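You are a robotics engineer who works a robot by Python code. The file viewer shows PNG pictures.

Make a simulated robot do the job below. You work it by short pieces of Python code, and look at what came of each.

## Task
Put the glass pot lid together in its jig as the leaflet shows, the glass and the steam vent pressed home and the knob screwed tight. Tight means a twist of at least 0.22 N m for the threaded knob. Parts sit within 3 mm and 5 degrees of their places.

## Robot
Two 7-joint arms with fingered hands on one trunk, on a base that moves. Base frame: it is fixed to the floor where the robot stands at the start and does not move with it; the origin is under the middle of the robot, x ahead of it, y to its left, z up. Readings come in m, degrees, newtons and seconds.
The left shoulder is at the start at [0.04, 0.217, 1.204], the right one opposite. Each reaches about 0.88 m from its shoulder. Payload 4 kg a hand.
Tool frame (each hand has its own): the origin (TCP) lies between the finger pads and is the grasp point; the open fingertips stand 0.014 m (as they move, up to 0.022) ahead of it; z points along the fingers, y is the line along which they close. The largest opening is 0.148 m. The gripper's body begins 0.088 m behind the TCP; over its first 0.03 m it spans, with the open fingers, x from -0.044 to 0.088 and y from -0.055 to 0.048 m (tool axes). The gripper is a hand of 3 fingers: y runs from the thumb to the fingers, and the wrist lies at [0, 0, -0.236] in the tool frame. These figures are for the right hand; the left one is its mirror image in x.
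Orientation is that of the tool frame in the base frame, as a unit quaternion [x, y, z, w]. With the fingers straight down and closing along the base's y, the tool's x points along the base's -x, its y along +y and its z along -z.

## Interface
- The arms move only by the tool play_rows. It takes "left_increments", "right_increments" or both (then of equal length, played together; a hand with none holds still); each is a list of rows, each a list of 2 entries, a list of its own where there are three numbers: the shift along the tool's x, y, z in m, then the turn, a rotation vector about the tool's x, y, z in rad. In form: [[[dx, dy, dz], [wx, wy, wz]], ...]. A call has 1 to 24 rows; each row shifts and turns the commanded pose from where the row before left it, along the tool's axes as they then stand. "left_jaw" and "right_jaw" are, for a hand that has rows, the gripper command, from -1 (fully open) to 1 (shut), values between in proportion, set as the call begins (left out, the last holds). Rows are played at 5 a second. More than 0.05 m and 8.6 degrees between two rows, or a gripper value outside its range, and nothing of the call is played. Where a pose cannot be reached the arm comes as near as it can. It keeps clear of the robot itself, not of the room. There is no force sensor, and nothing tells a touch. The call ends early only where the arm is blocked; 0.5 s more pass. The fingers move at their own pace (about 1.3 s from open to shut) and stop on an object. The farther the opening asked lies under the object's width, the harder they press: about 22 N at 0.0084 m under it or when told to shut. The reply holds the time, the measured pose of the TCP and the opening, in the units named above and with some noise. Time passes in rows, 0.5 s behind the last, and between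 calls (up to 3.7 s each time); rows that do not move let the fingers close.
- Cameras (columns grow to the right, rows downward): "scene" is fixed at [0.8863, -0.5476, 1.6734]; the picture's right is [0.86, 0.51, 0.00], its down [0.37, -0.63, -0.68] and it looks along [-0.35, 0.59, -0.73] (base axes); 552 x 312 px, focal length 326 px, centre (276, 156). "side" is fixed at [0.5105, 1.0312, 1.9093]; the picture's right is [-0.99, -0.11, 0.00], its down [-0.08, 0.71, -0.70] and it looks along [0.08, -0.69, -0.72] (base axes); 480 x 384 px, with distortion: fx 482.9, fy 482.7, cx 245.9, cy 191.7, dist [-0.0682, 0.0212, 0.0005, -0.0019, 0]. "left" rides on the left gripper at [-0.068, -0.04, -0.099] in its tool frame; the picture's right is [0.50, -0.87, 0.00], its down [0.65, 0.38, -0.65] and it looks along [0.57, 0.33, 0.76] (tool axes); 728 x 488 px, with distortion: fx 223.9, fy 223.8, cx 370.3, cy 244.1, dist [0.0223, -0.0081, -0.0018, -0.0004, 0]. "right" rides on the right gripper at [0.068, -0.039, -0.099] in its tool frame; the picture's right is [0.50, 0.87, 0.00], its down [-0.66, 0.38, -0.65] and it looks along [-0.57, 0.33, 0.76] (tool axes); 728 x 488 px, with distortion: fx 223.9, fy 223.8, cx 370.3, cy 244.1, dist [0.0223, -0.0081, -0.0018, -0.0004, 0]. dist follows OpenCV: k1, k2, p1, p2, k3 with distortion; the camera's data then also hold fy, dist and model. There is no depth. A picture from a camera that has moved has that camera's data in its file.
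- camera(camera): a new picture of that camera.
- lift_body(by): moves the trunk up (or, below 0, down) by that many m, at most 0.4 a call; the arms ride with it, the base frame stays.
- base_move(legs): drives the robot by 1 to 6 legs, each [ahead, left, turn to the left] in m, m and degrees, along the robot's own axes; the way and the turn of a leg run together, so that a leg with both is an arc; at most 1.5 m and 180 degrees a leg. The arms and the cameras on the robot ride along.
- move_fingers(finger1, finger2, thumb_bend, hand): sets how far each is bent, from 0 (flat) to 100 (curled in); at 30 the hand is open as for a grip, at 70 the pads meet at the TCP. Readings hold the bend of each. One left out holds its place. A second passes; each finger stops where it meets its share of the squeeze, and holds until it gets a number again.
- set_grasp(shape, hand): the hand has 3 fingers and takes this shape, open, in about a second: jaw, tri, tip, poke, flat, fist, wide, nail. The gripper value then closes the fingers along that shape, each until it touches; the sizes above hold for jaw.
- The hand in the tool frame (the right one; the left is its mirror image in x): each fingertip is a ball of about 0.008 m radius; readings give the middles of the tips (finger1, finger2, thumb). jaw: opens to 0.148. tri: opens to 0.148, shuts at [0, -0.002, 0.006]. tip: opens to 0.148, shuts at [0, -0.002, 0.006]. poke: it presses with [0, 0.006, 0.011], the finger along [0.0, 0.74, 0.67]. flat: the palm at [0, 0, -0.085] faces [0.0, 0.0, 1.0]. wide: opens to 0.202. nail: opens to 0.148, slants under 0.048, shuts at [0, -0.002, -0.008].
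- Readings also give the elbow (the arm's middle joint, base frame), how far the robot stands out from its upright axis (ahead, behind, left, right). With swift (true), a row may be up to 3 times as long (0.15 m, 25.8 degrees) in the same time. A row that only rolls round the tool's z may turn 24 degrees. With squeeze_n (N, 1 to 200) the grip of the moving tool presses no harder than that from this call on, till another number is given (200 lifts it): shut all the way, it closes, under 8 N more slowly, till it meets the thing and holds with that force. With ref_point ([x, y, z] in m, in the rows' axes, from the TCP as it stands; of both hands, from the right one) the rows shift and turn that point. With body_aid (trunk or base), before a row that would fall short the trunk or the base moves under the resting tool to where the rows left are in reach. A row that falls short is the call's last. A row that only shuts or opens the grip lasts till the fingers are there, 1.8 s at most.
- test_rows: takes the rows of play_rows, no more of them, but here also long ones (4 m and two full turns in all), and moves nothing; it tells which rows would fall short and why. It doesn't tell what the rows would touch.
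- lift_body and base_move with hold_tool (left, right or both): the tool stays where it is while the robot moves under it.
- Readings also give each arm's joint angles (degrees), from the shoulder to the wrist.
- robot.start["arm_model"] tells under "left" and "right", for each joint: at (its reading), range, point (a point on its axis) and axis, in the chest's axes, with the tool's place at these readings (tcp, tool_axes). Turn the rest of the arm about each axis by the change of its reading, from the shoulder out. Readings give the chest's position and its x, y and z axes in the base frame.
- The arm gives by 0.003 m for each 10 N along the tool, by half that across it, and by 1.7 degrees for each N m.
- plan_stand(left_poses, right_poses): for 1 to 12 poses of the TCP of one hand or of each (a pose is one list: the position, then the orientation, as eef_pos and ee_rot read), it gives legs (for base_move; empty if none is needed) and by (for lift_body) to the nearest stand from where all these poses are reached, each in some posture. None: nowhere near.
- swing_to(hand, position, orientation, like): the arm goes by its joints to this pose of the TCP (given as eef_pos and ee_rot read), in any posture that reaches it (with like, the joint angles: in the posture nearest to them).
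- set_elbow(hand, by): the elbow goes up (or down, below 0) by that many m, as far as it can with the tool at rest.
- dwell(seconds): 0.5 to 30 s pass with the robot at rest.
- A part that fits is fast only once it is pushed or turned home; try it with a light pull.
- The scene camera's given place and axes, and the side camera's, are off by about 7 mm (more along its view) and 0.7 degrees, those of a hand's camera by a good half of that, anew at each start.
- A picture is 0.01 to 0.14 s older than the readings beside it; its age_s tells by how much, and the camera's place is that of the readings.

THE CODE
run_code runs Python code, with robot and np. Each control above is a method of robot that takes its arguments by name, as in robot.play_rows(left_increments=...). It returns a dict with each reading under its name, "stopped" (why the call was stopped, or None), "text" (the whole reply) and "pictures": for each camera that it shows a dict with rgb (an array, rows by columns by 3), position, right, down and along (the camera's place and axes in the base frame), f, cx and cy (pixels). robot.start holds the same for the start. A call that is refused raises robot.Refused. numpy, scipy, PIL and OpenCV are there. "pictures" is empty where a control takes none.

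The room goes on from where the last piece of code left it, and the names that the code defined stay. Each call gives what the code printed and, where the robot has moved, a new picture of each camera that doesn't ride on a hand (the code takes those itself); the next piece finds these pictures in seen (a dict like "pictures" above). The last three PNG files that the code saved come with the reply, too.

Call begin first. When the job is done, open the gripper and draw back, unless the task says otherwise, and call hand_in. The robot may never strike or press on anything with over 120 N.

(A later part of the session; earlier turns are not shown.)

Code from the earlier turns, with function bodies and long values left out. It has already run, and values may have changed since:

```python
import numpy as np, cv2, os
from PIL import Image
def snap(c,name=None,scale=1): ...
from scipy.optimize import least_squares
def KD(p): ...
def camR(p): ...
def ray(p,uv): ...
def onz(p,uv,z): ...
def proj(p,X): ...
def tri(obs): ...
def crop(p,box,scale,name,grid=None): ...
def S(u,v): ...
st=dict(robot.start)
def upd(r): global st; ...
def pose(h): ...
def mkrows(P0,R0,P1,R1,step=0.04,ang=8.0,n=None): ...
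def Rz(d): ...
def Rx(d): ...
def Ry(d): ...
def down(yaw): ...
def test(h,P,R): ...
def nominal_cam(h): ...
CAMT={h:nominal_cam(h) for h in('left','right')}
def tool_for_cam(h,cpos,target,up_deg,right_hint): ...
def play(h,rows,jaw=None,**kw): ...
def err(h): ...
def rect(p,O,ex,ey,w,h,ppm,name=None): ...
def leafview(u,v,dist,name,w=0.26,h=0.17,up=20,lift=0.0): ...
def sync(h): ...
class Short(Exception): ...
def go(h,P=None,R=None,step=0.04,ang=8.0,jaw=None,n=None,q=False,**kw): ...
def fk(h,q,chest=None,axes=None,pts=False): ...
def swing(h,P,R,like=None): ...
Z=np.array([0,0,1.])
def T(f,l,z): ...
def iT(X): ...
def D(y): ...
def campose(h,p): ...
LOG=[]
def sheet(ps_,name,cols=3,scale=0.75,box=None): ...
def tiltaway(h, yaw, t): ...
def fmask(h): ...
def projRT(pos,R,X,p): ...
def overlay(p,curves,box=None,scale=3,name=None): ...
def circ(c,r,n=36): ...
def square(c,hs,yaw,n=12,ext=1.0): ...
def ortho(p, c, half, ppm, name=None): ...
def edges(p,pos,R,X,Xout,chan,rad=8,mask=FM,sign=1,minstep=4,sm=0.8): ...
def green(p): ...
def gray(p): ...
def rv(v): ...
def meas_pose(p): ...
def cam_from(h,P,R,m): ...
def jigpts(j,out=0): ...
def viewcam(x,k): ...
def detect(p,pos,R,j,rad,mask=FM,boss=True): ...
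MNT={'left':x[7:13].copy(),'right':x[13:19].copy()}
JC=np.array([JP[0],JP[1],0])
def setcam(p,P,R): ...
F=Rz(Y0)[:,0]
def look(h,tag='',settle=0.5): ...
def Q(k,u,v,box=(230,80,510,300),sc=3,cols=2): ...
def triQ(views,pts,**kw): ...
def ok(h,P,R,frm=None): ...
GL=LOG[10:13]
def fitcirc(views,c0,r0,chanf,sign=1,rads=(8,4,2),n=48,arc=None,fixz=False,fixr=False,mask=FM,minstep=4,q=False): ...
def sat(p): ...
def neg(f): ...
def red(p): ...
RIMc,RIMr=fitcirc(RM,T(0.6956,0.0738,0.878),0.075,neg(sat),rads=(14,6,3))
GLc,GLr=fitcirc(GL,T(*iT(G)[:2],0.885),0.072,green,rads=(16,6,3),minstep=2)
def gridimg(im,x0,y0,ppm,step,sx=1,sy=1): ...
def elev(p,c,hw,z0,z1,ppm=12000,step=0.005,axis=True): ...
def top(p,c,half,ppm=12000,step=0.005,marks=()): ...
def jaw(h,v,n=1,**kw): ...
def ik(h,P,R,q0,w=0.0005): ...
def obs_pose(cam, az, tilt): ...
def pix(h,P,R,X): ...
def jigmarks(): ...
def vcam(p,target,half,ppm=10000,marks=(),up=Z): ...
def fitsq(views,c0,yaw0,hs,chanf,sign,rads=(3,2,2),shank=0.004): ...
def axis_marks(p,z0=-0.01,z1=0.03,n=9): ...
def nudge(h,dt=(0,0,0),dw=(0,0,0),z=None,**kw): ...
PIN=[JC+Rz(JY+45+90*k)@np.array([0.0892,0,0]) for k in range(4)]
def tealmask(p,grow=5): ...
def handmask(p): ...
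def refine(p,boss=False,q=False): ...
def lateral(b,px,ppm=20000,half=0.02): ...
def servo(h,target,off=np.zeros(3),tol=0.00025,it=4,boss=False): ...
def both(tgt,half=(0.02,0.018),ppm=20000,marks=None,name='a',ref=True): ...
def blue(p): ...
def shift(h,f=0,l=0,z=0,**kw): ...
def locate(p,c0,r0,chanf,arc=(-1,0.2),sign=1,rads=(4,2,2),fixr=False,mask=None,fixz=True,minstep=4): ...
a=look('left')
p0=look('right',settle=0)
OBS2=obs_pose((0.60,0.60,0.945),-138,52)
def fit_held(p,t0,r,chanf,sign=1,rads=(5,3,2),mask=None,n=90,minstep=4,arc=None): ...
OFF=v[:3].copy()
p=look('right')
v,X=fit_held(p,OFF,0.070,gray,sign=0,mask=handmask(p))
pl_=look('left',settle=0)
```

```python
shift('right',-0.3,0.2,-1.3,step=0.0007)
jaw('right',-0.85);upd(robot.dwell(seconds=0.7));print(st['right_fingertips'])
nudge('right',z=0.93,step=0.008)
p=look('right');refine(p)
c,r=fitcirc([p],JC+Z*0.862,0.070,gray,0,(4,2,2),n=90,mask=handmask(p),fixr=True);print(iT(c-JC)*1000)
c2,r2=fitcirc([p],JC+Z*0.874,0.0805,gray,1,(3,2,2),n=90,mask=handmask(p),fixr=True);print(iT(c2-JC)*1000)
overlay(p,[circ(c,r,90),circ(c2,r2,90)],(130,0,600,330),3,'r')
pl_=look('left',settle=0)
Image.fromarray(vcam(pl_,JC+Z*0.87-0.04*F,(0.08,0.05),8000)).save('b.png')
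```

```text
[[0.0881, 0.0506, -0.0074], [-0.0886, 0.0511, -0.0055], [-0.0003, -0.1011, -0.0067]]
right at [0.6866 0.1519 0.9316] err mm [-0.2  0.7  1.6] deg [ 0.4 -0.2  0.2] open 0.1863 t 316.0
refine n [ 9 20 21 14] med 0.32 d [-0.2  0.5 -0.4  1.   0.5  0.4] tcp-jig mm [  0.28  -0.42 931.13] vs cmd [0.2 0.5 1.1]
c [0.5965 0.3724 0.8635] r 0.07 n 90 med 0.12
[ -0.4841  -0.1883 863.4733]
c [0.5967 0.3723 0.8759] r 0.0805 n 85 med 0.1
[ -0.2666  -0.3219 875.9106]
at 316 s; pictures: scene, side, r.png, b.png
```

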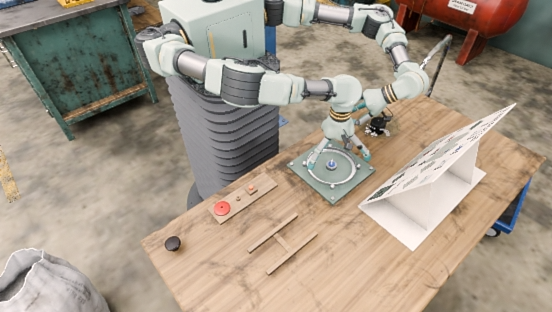

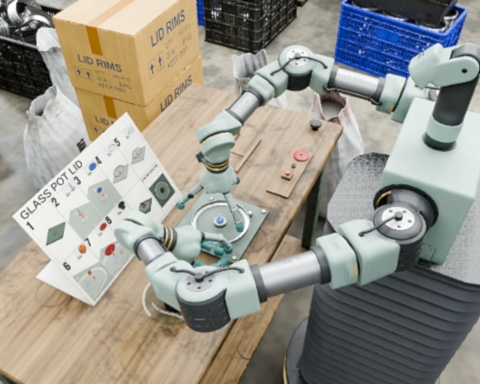

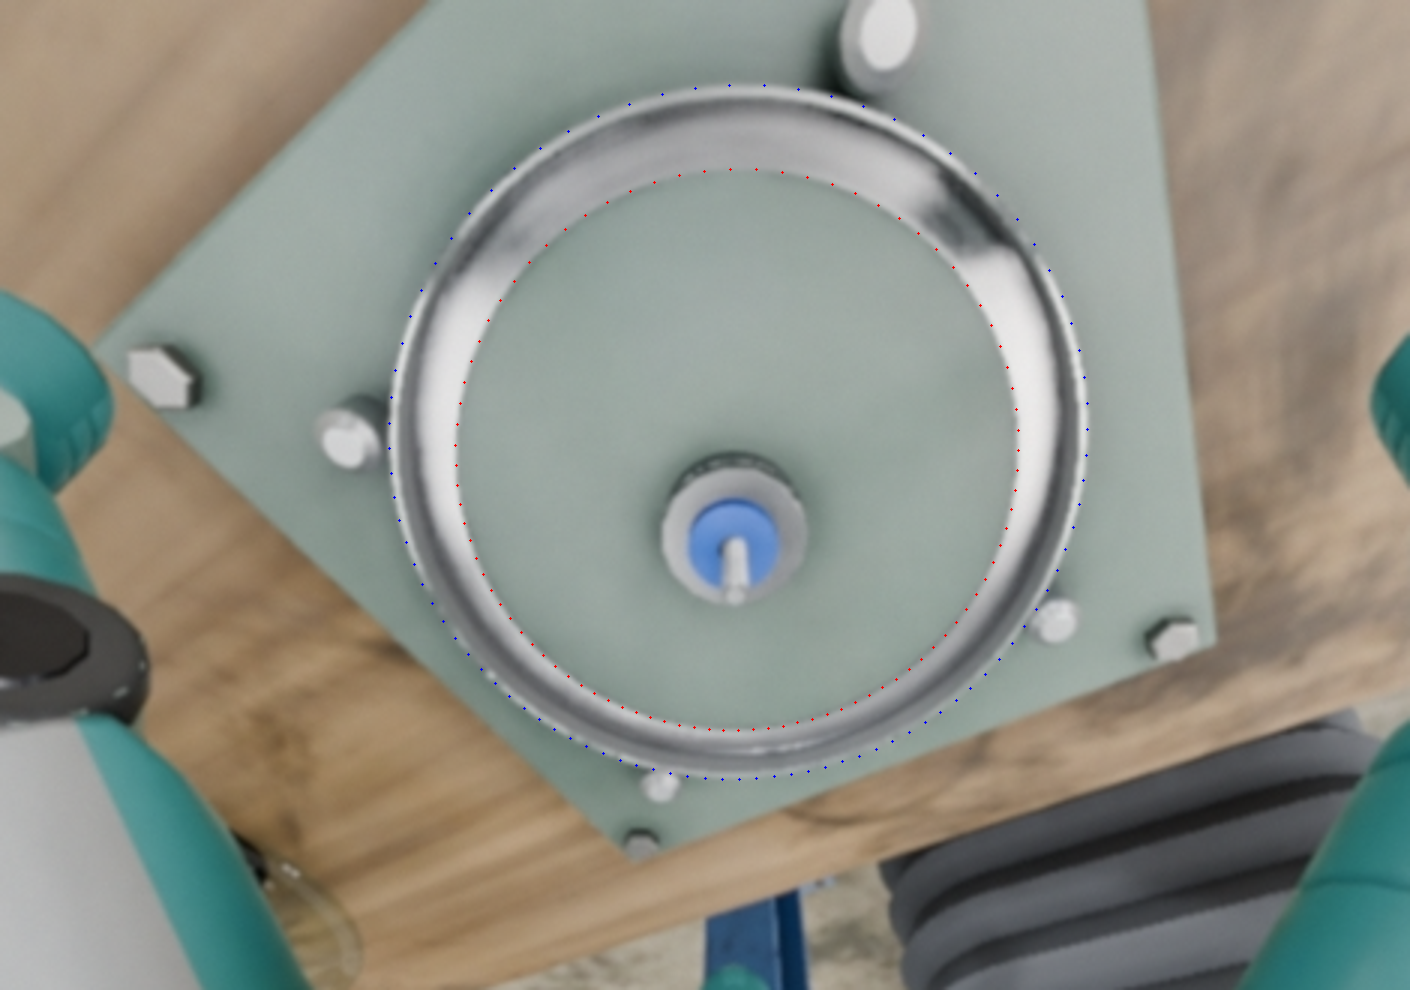

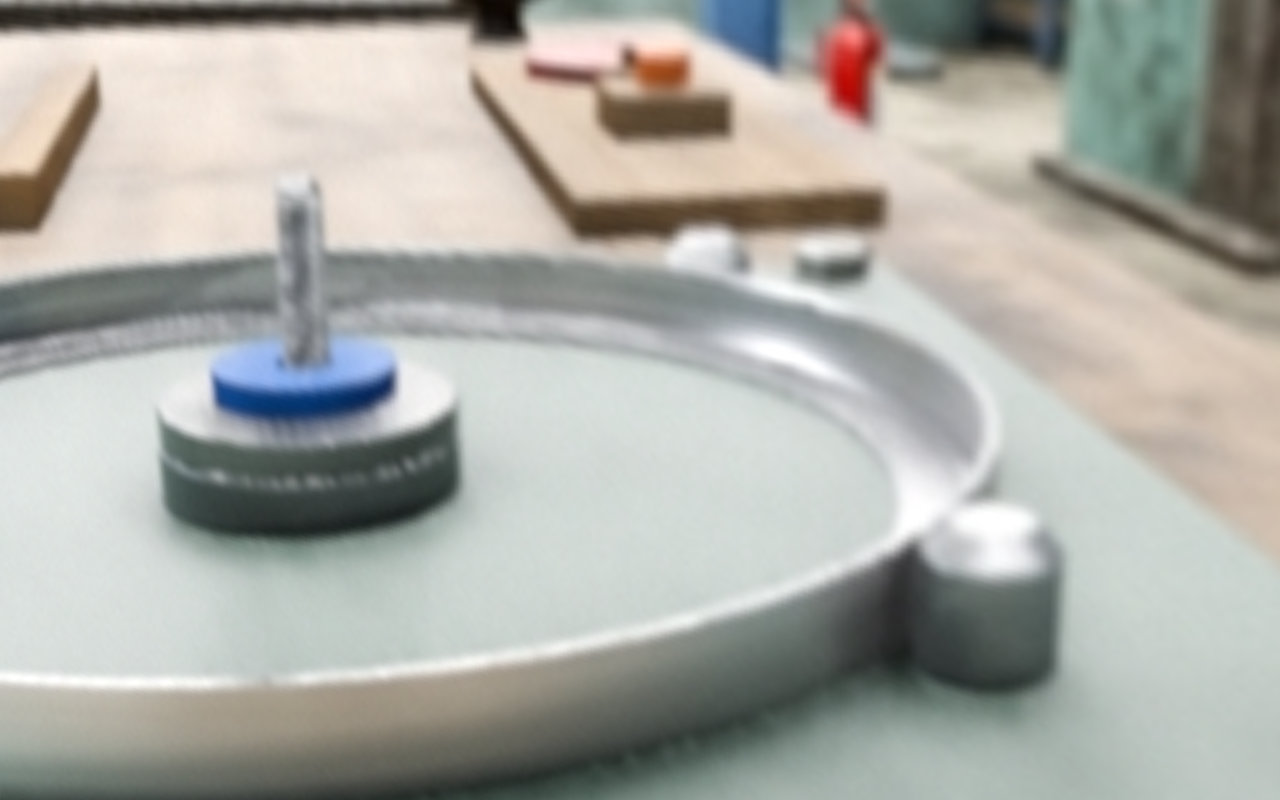

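```python
nudge('right',z=0.98,q=True)
go('right',T(0.56,0.15,1.0),D(120))
r=upd(robot.set_grasp(shape='jaw',hand='right'));jaw('right',0.8)
shift('left',0,0,70)
Gf,Gl,_=iT(GLc)
print(ok('left',T(Gf,Gl,1.0),D(60)))
go('left',T(Gf,Gl,1.0),D(60));print(st['left_joint angles'])
r=upd(robot.set_grasp(shape='wide',hand='left'));jaw('left',-0.85)
n3=len(LOG)
for yaw in(100,40,-20,-80):
    go('left',T(Gf,Gl,0.925),D(yaw),step=0.02);look('left','glass2');print(st['left_joint angles'])
G2=LOG[n3:]
GLc,GLr=fitcirc(GL+G2,GLc,GLr,green,rads=(4,3),minstep=2,n=90,mask=None)
fitcirc(G2,GLc,GLr,green,rads=(4,3),minstep=2,n=90,mask=None,arc=(-1,0))
sheet([top(p,[GLc[0],GLc[1],0.896],0.05,8000,0.01) for p in G2],'a',2,1)
```

```text
right at [ 0.5779 -0.0449  0.9993] err mm [-0.1  0.5 -0.7] deg [ 0.4 -0.2  0.2] open 0.1863 t 319.2
True
left at [0.7589 0.413  0.9992] err mm [ 0.8 -0.5 -0.8] deg [-0.2 -0.3  0.1] open 0.0146 t 326.0
[104.8, 58.7, -104.4, 101.1, -116.0, 104.5, -21.7]
left at [0.7585 0.4123 0.9255] err mm [ 0.4 -1.2  0.5] deg [ 0.2  0.1 -0.2] open 0.1847 t 330.5
[91.7, 58.8, -99.6, 100.8, -121.0, 98.3, 21.5]
left at [0.7571 0.4142 0.9258] err mm [-1.   0.7  0.8] deg [ 0.  -0.2  0.1] open 0.1847 t 333.2
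[96.4, 58.2, -106.9, 100.9, -117.1, 93.2, -35.8]
left at [0.7588 0.4136 0.9247] err mm [ 0.7  0.1 -0.3] deg [ 0.  -0.3  0.1] open 0.1847 t 335.7
[100.1, 57.4, -112.4, 100.8, -113.9, 89.6, -94.3]
left at [0.7564 0.4131 0.9248] err mm [-1.7 -0.4 -0.2] deg [-0.2 -0.1  0.1] open 0.1847 t 338.3
[106.2, 56.2, -120.5, 101.0, -108.8, 84.9, -153.0]
c [0.5763 0.6427 0.8834] r 0.0784 n 601 med 0.8
c [0.5758 0.6425 0.8824] r 0.0798 n 168 med 0.71
at 339 s; pictures: scene, side, a.png
```

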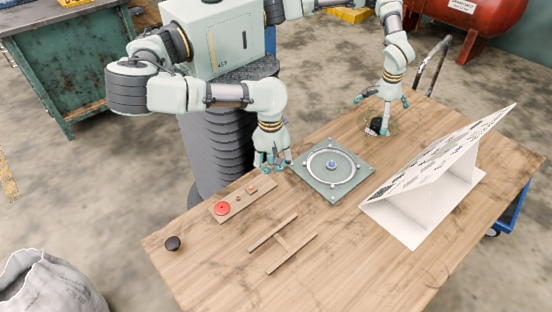

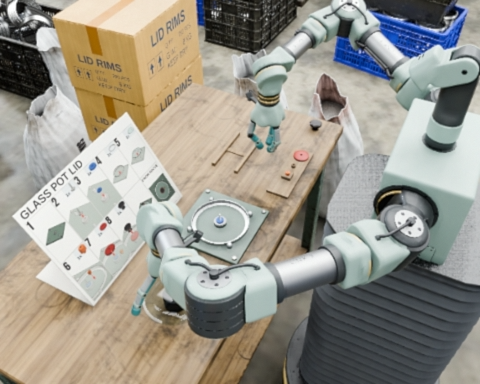

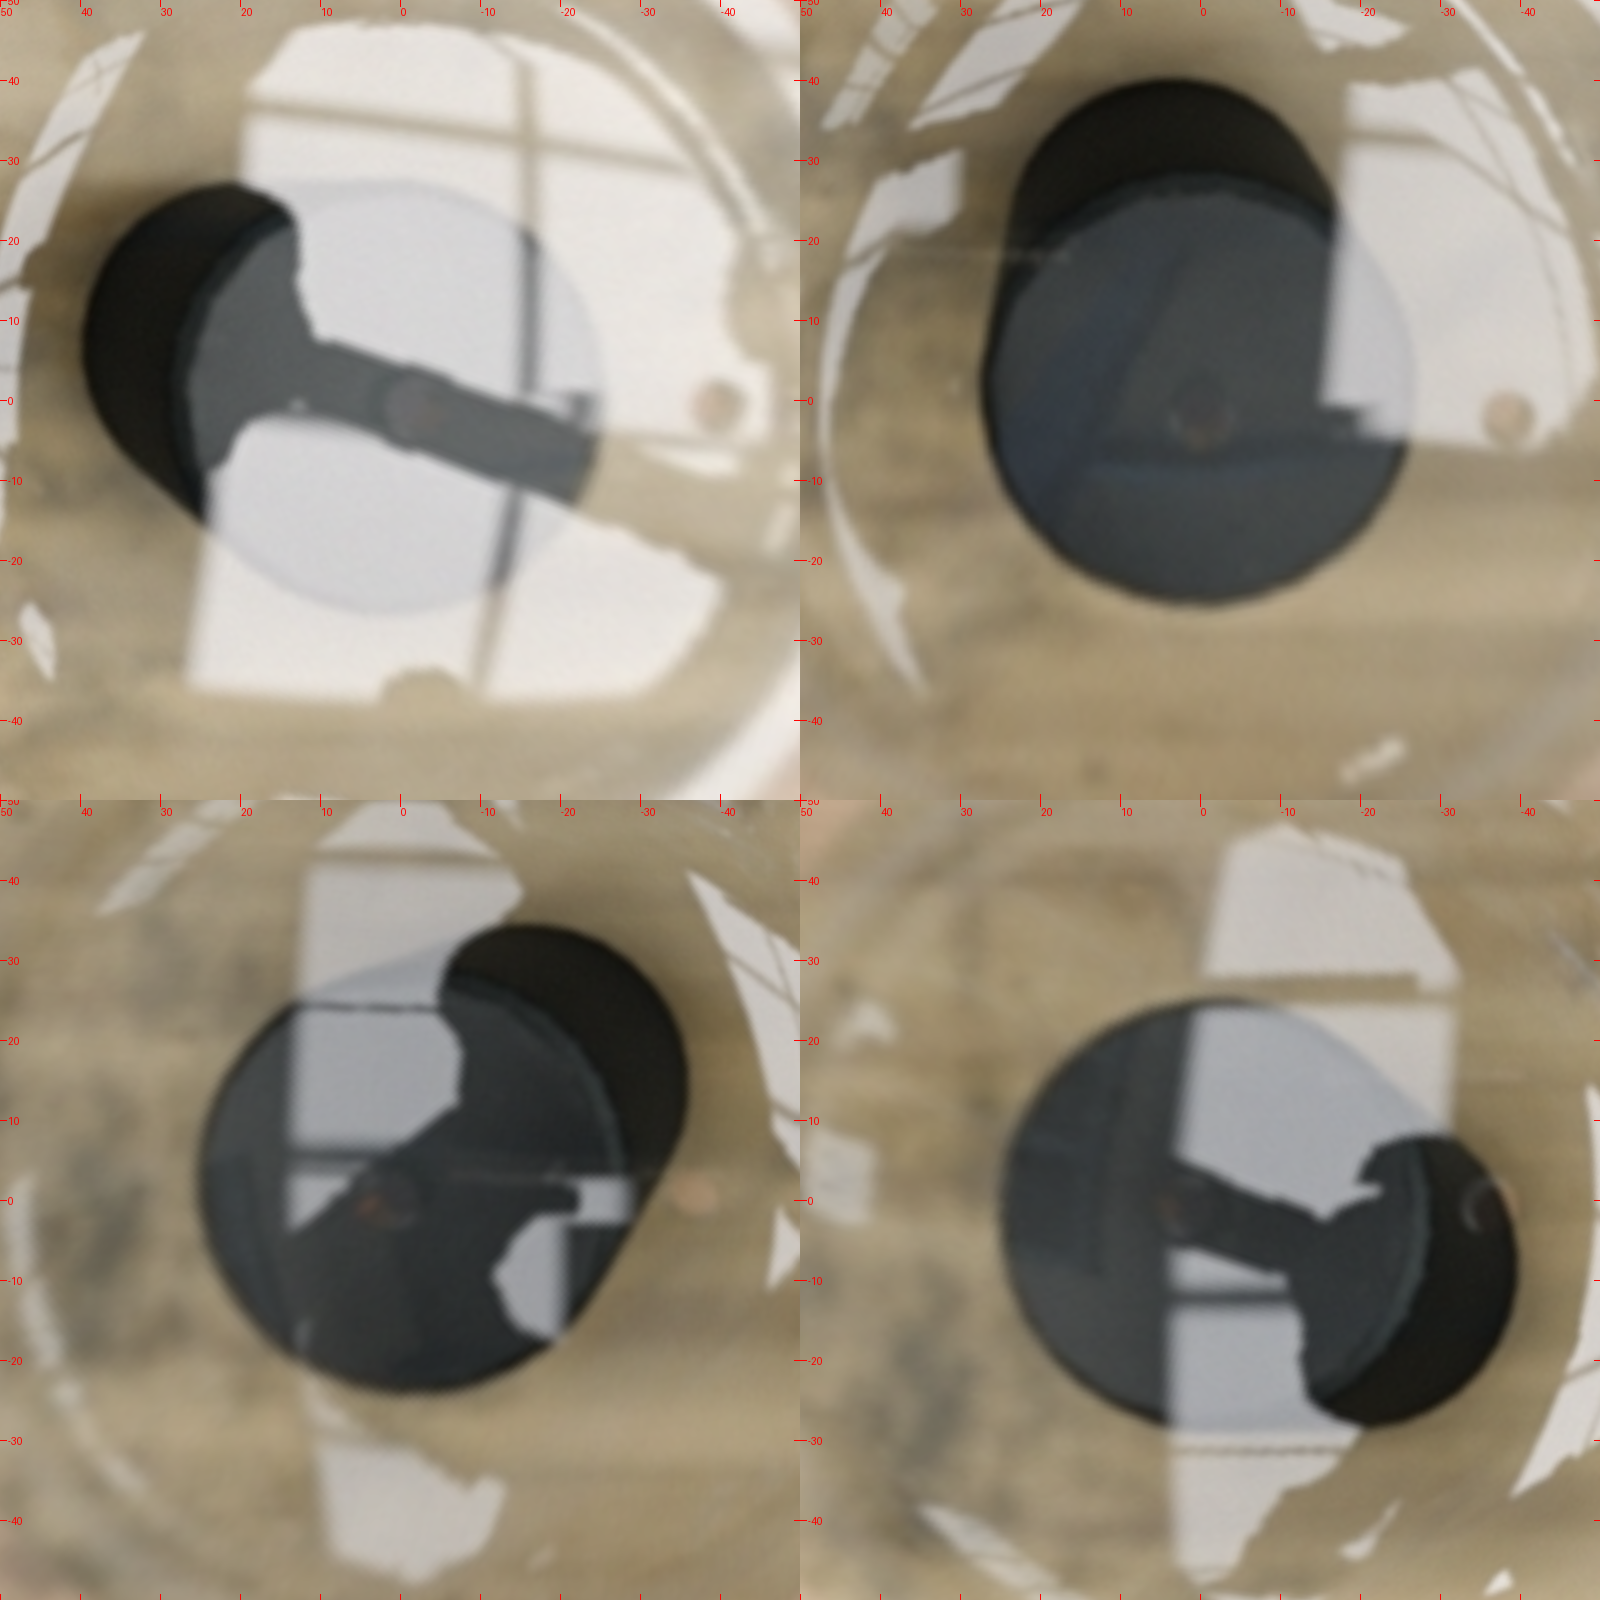

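```python
def obs_pose_r(cam,az,tilt):
    R=tiltaway('right',az-30,tilt)
    return T(*cam)-R@(CAMT['right'][0]+MNT['right'][:3]),R
OBR=obs_pose_r((0.597,0.16,0.905),132,58)
print(iT(OBR[0]),pix('right',*OBR,[JC+Z*0.87,JC+Z*0.87+0.09*F,JC+Z*0.87-0.09*F,GLc]))
go('left',T(Gf,Gl,0.925),D(0),q=True)
P=OBR[0]+Z*0.07
if ok('right',P,OBR[1]):
    go('right',P,OBR[1]);print(st['right_joint angles'],iT(st['right_elbow']))
    if ok('right',*OBR):
        go('right',*OBR,step=0.015);print(st['right_joint angles'],iT(st['right_elbow']))
p=look('right');Image.fromarray(p['rgb']).resize((1456,976),Image.BICUBIC).save('r.png')
Image.fromarray(elev(p,GLc,0.11,0.84,0.93,7000,0.01)).save('a.png')
```

```text
[0.5121 0.2495 0.9145] [[155. 156.]
 [-81. 137.]
 [289. 171.]
 [178. 196.]]
right at [0.5656 0.0633 0.9857] err mm [-0.4 -1.1  1.2] deg [0.3 0.1 0.1] open 0.0144 t 343.4
[84.5, 33.1, -97.0, 85.8, -60.6, 89.2, 0.7] [ 0.4554 -0.1015  1.1624]
right at [0.5669 0.0637 0.9148] err mm [ 0.9 -0.7  0.3] deg [0.3 0.1 0.1] open 0.0144 t 344.9
[78.4, 30.9, -99.8, 80.8, -61.7, 86.4, -5.1] [ 0.4576 -0.0916  1.1262]
at 345 s; pictures: scene, side, r.png, a.png
```

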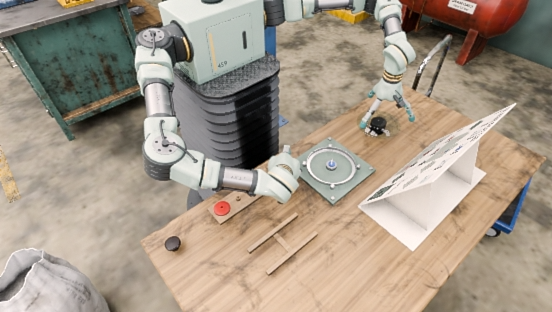

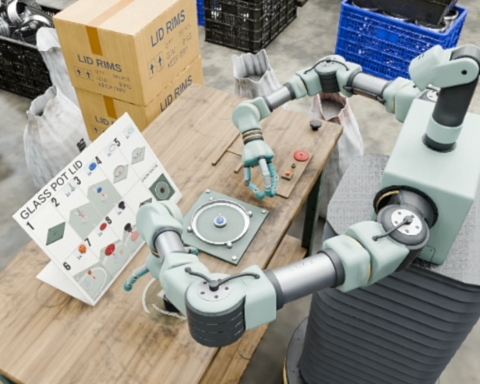

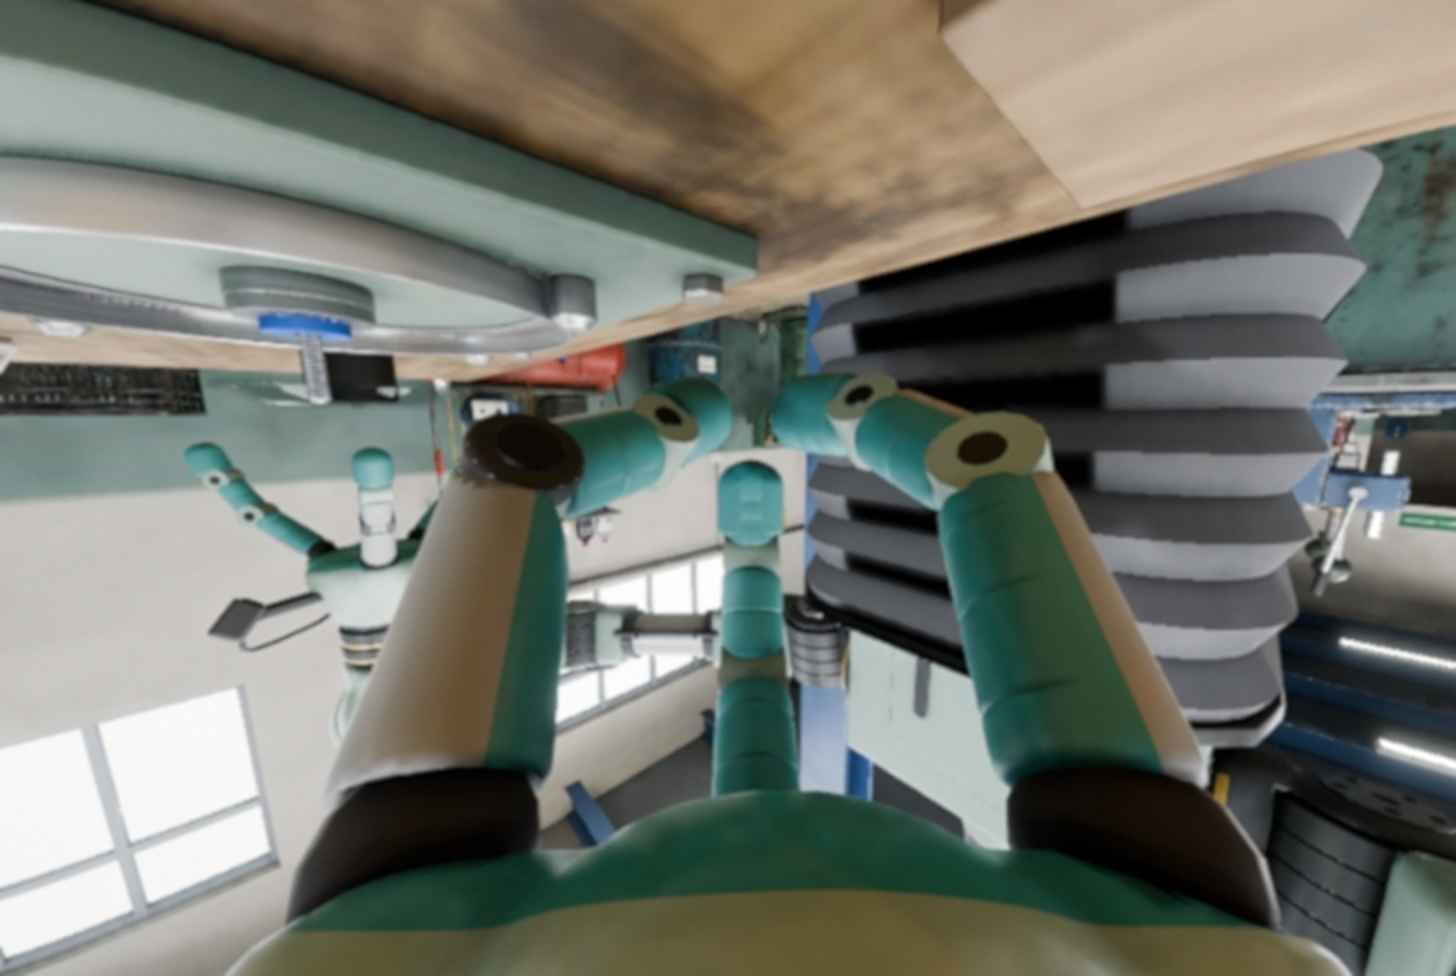

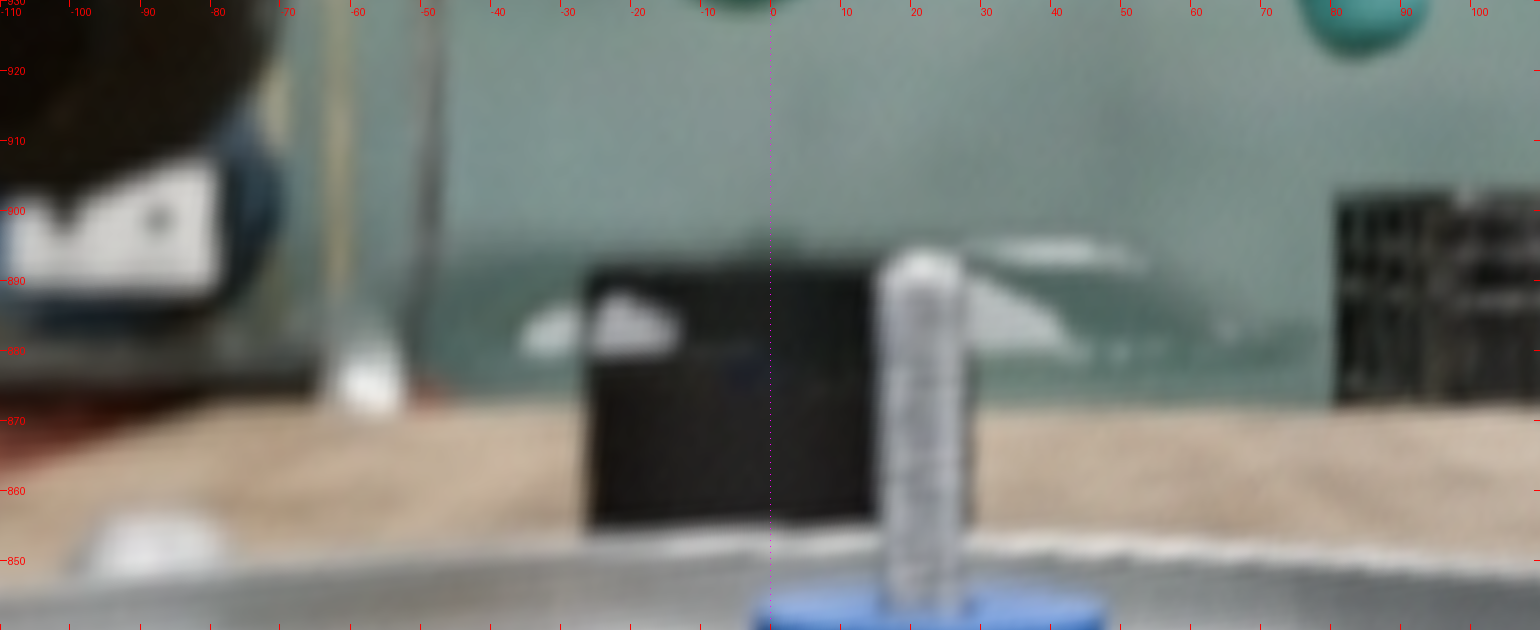

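```python
go('left',[GLc[0],GLc[1],0.925],D(60),q=True)
go('left',[GLc[0],GLc[1],0.8845],step=0.008)
p=look('left');print(iT(p['P']),st['left_fingertips'])
c,t=locate(p,np.r_[GLc[:2],0.883],0.0786,green,arc=(-1,1),mask=handmask(p),minstep=2,rads=(5,3))
v,X=fit_held(p,[0,0,0.0015],0.0786,green,mask=handmask(p),minstep=2)
overlay(p,[X],None,2,'l')
pr_=look('right',settle=0)
Image.fromarray(elev(pr_,GLc,0.11,0.84,0.93,7000,0.01)).save('a.png')
```

```text
left at [0.7589 0.4138 0.8852] err mm [1.2 0.2 0.7] deg [ 0.3 -0.4  0.2] open 0.1847 t 349.4
[0.5774 0.6441 0.8843] [[-0.0877, 0.0513, -0.0069], [0.0883, 0.0513, -0.0066], [0.0003, -0.1022, -0.0071]]
c [0.577  0.6431 0.883 ] r 0.0783 n 33 med 0.85
in tool frame mm [ 1.05 -0.15  1.25]
held centre mm [ 1.63 -0.15  1.12] tilt deg [ 0.14 -0.92] n 59 med 0.24
at 350 s; pictures: scene, side, l.png, a.png
```

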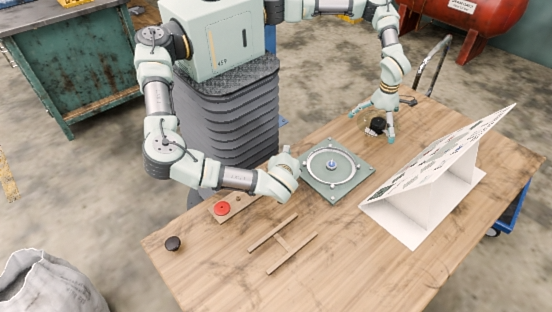

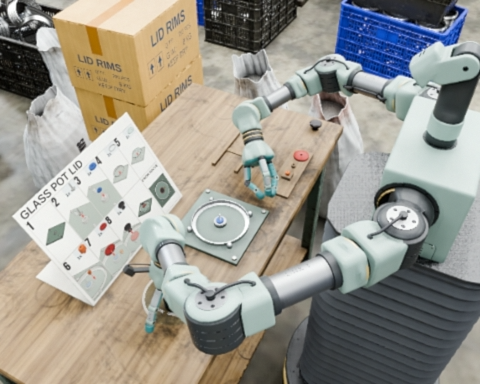

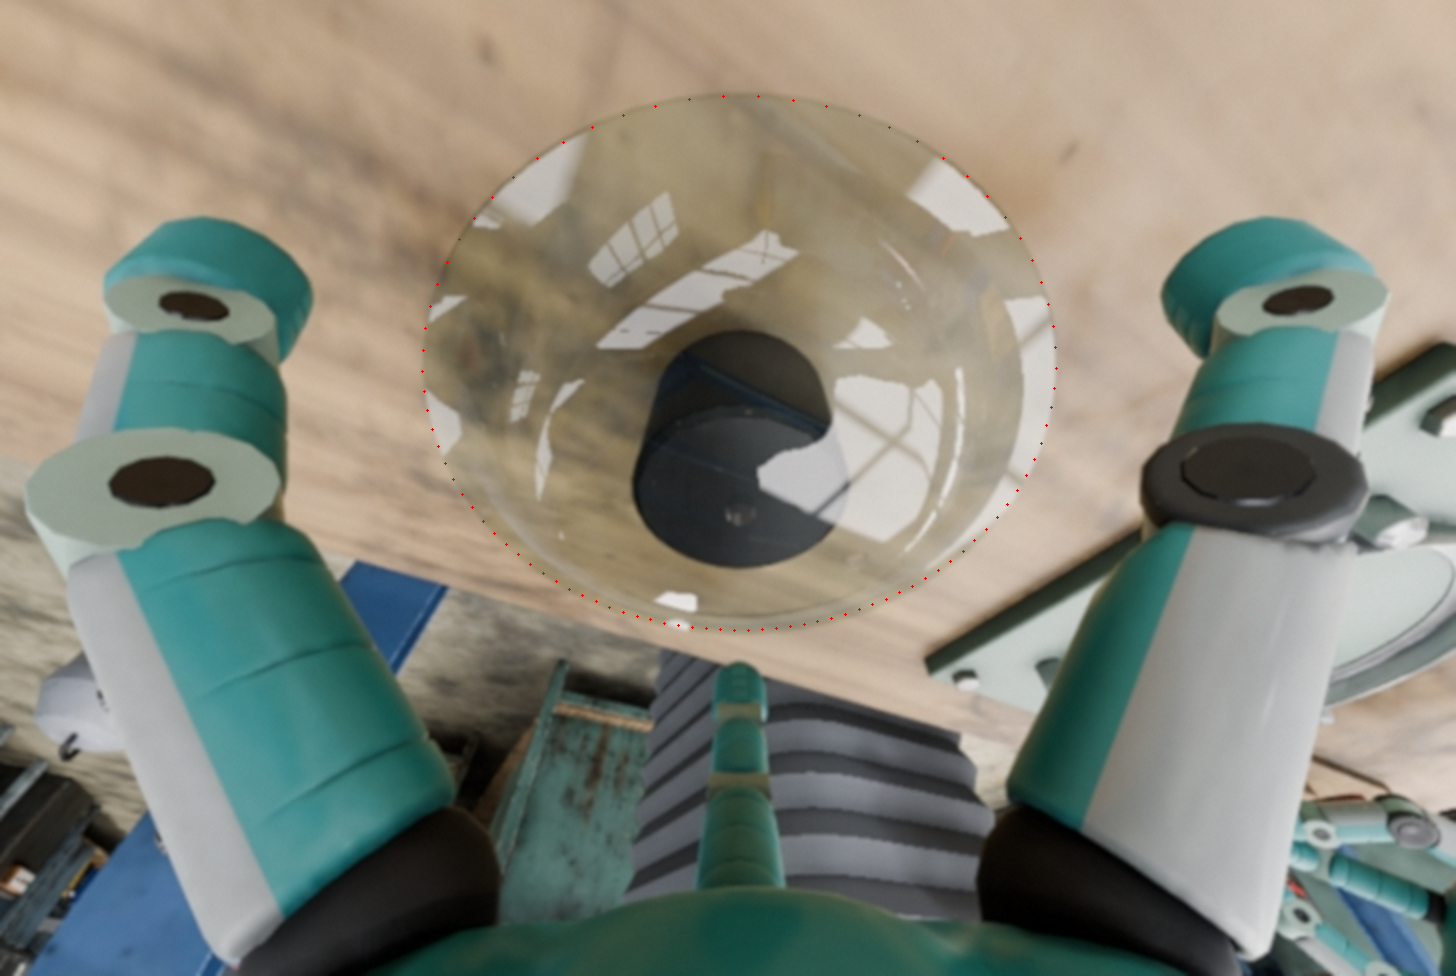

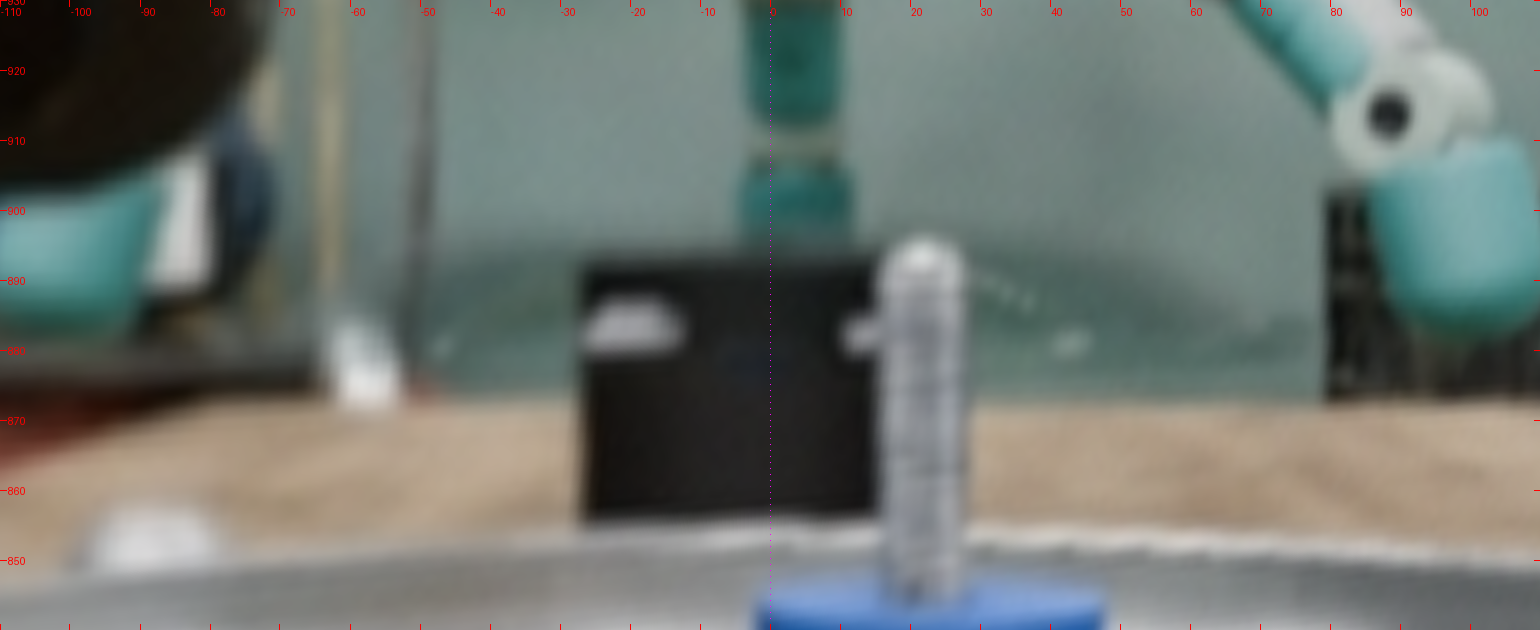

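```python
nudge('left',dt=(1.1,-0.1,0),dw=(0,0,-0.3),q=True)
jaw('left',0.0,squeeze_n=6);upd(robot.dwell(seconds=1.5));print(st['left_fingertips'],st['left_opening'])
jaw('left',0.0,squeeze_n=14);upd(robot.dwell(seconds=0.5));print(st['left_fingertips'],st['left_opening'])
p0=look('left',settle=0);a=look('right',settle=0)
v,X=fit_held(p0,[0,0,0.0015],0.0786,green,mask=handmask(p0),minstep=2)
nudge('left',dw=(0,0,8),step=0.002)
p=look('left');print(st['left_fingertips'],st['left_opening'])
v,X=fit_held(p,[0,0,0.0015],0.0786,green,mask=handmask(p),minstep=2)
overlay(p,[X],(100,0,640,380),2.5,'l')
pr_=look('right',settle=0)
sheet([elev(b,GLc,0.11,0.86,0.92,7000,0.01) for b in(a,pr_)],'a',1,1)
```

```text
[[-0.0746, 0.0423, 0.0037], [0.0714, 0.0411, 0.0053], [-0.0001, -0.0857, 0.003]] 0.1511
[[-0.0728, 0.0419, 0.004], [0.0705, 0.0402, 0.0067], [-0.0005, -0.085, 0.0025]] 0.1473
held centre mm [-0.83 -2.28  0.42] tilt deg [ 2.43 -1.37] n 21 med 0.25
left at [0.7574 0.4124 0.891 ] err mm [ 0.5 -0.4 -1.2] deg [ 0.  -0.1  0.2] open 0.1473 t 355.3
[[-0.0728, 0.0414, 0.0049], [0.0699, 0.0394, 0.0061], [0.0002, -0.0863, 0.003]] 0.1472
held centre mm [-0.13  0.04  0.29] tilt deg [ 2.83 -1.98] n 24 med 0.34
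at 356 s; pictures: scene, side, l.png, a.png
```

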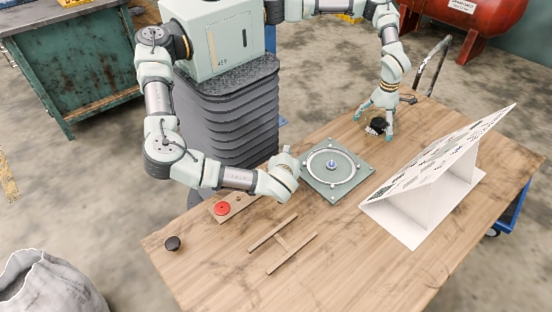

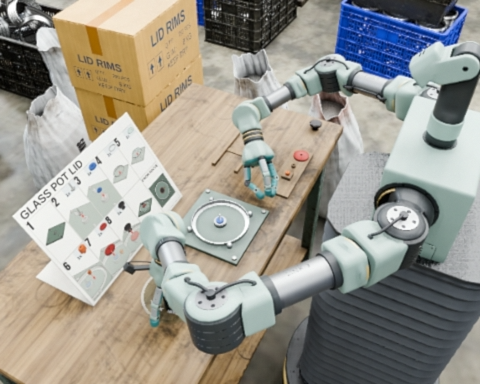

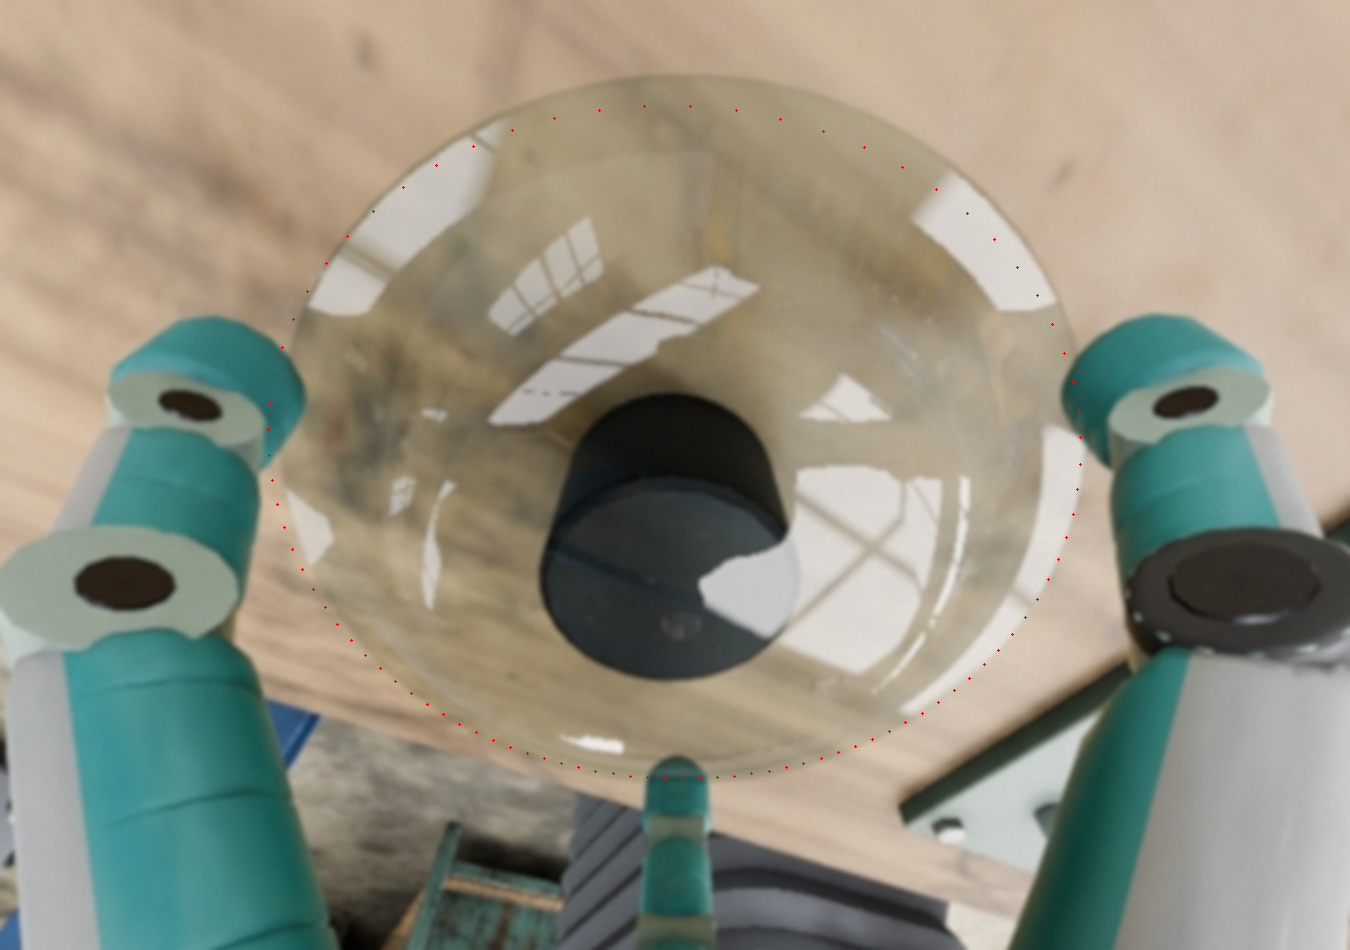

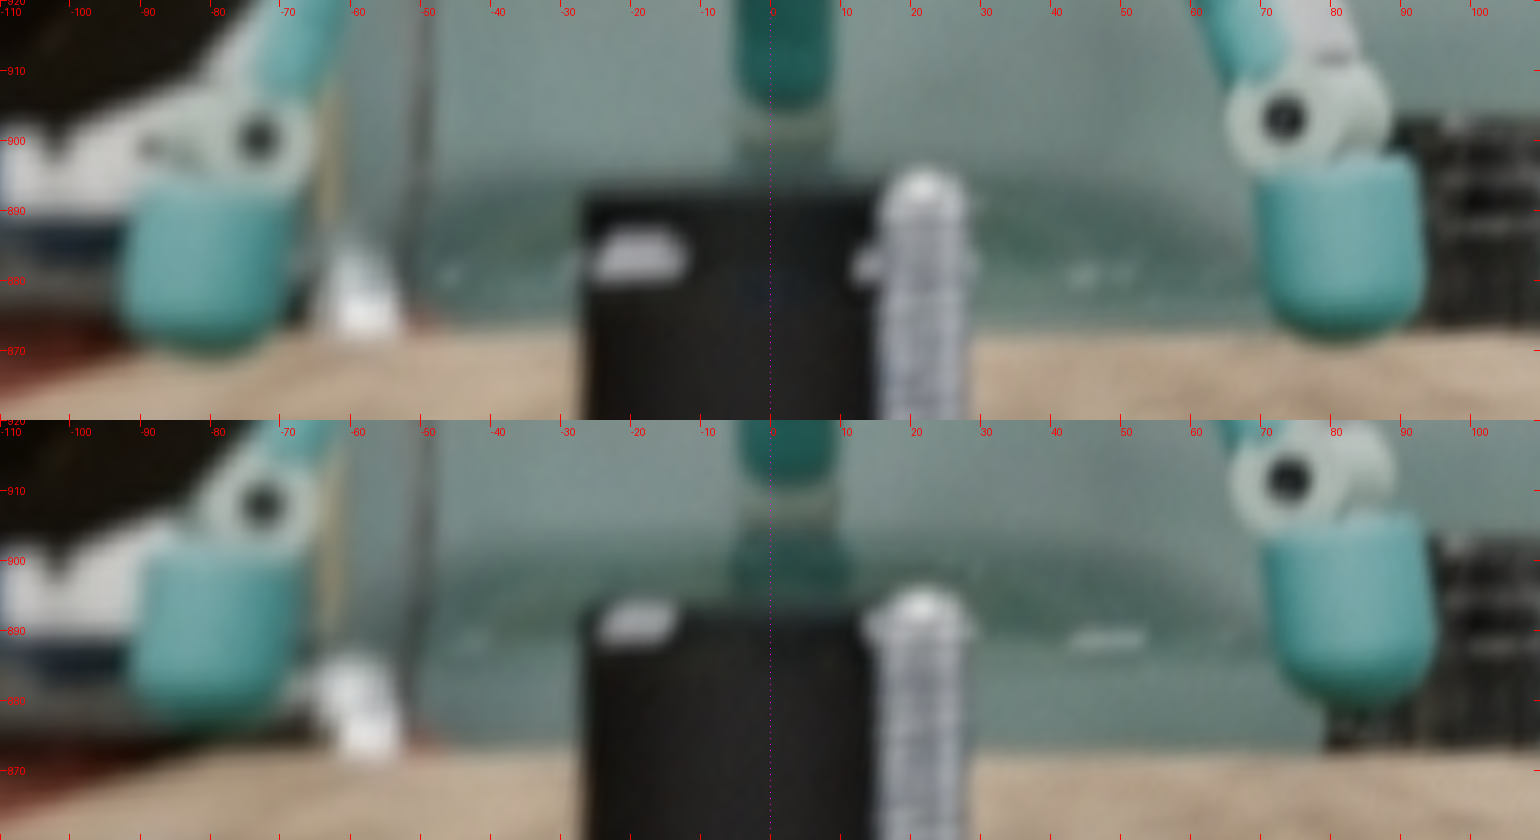

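```python
v,X=fit_held(p0,[-0.003,-0.001,0.0015],0.0786,green,mask=tealmask(p0,9),minstep=2,rads=(5,3,2))
v,X=fit_held(p,[-0.003,-0.001,0.0015],0.0786,green,mask=tealmask(p,9),minstep=2,rads=(5,3,2))
nudge('left',z=0.945,step=0.008)
go('left',JC+Z*0.945,step=0.015)
go('left',JC+Z*0.912,step=0.006)
p=look('left');refine(p);print(st['left_fingertips'],st['left_opening'])
overlay(p,[],(100,0,640,380),2.5,'l')
pr_=look('right',settle=0)
Image.fromarray(vcam(pr_,JC+Z*0.9,(0.1,0.04),8000)).save('a.png')
```

```text
held centre mm [-1.04 -1.95  1.05] tilt deg [ 0.73 -0.98] n 67 med 0.57
held centre mm [-1.56 -2.36  1.6 ] tilt deg [ 1.5  -0.32] n 64 med 0.43
left at [0.7567 0.4114 0.9438] err mm [-0.2 -1.4 -1.2] deg [ 0.  -0.1  0.2] open 0.1464 t 357.6
left at [0.6864 0.1497 0.9425] err mm [-0.6 -2.4 -2.5] deg [ 0.1 -0.1  0.2] open 0.1473 t 362.3
left at [0.6863 0.1504 0.9115] err mm [-0.7 -1.7 -0.5] deg [ 0.1 -0.1  0.2] open 0.1473 t 364.1
refine n [10  6 13 11] med 0.28 d [ 0.9 -0.2 -0.8  0.4 -0.5 -0.2] tcp-jig mm [  0.93  -1.12 910.63] vs cmd [ 0.9 -1.1 -1.4]
[[-0.0728, 0.0414, 0.0049], [0.0712, 0.0388, 0.0056], [0.0, -0.085, 0.0034]] 0.1473
at 365 s; pictures: scene, side, l.png, a.png
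```

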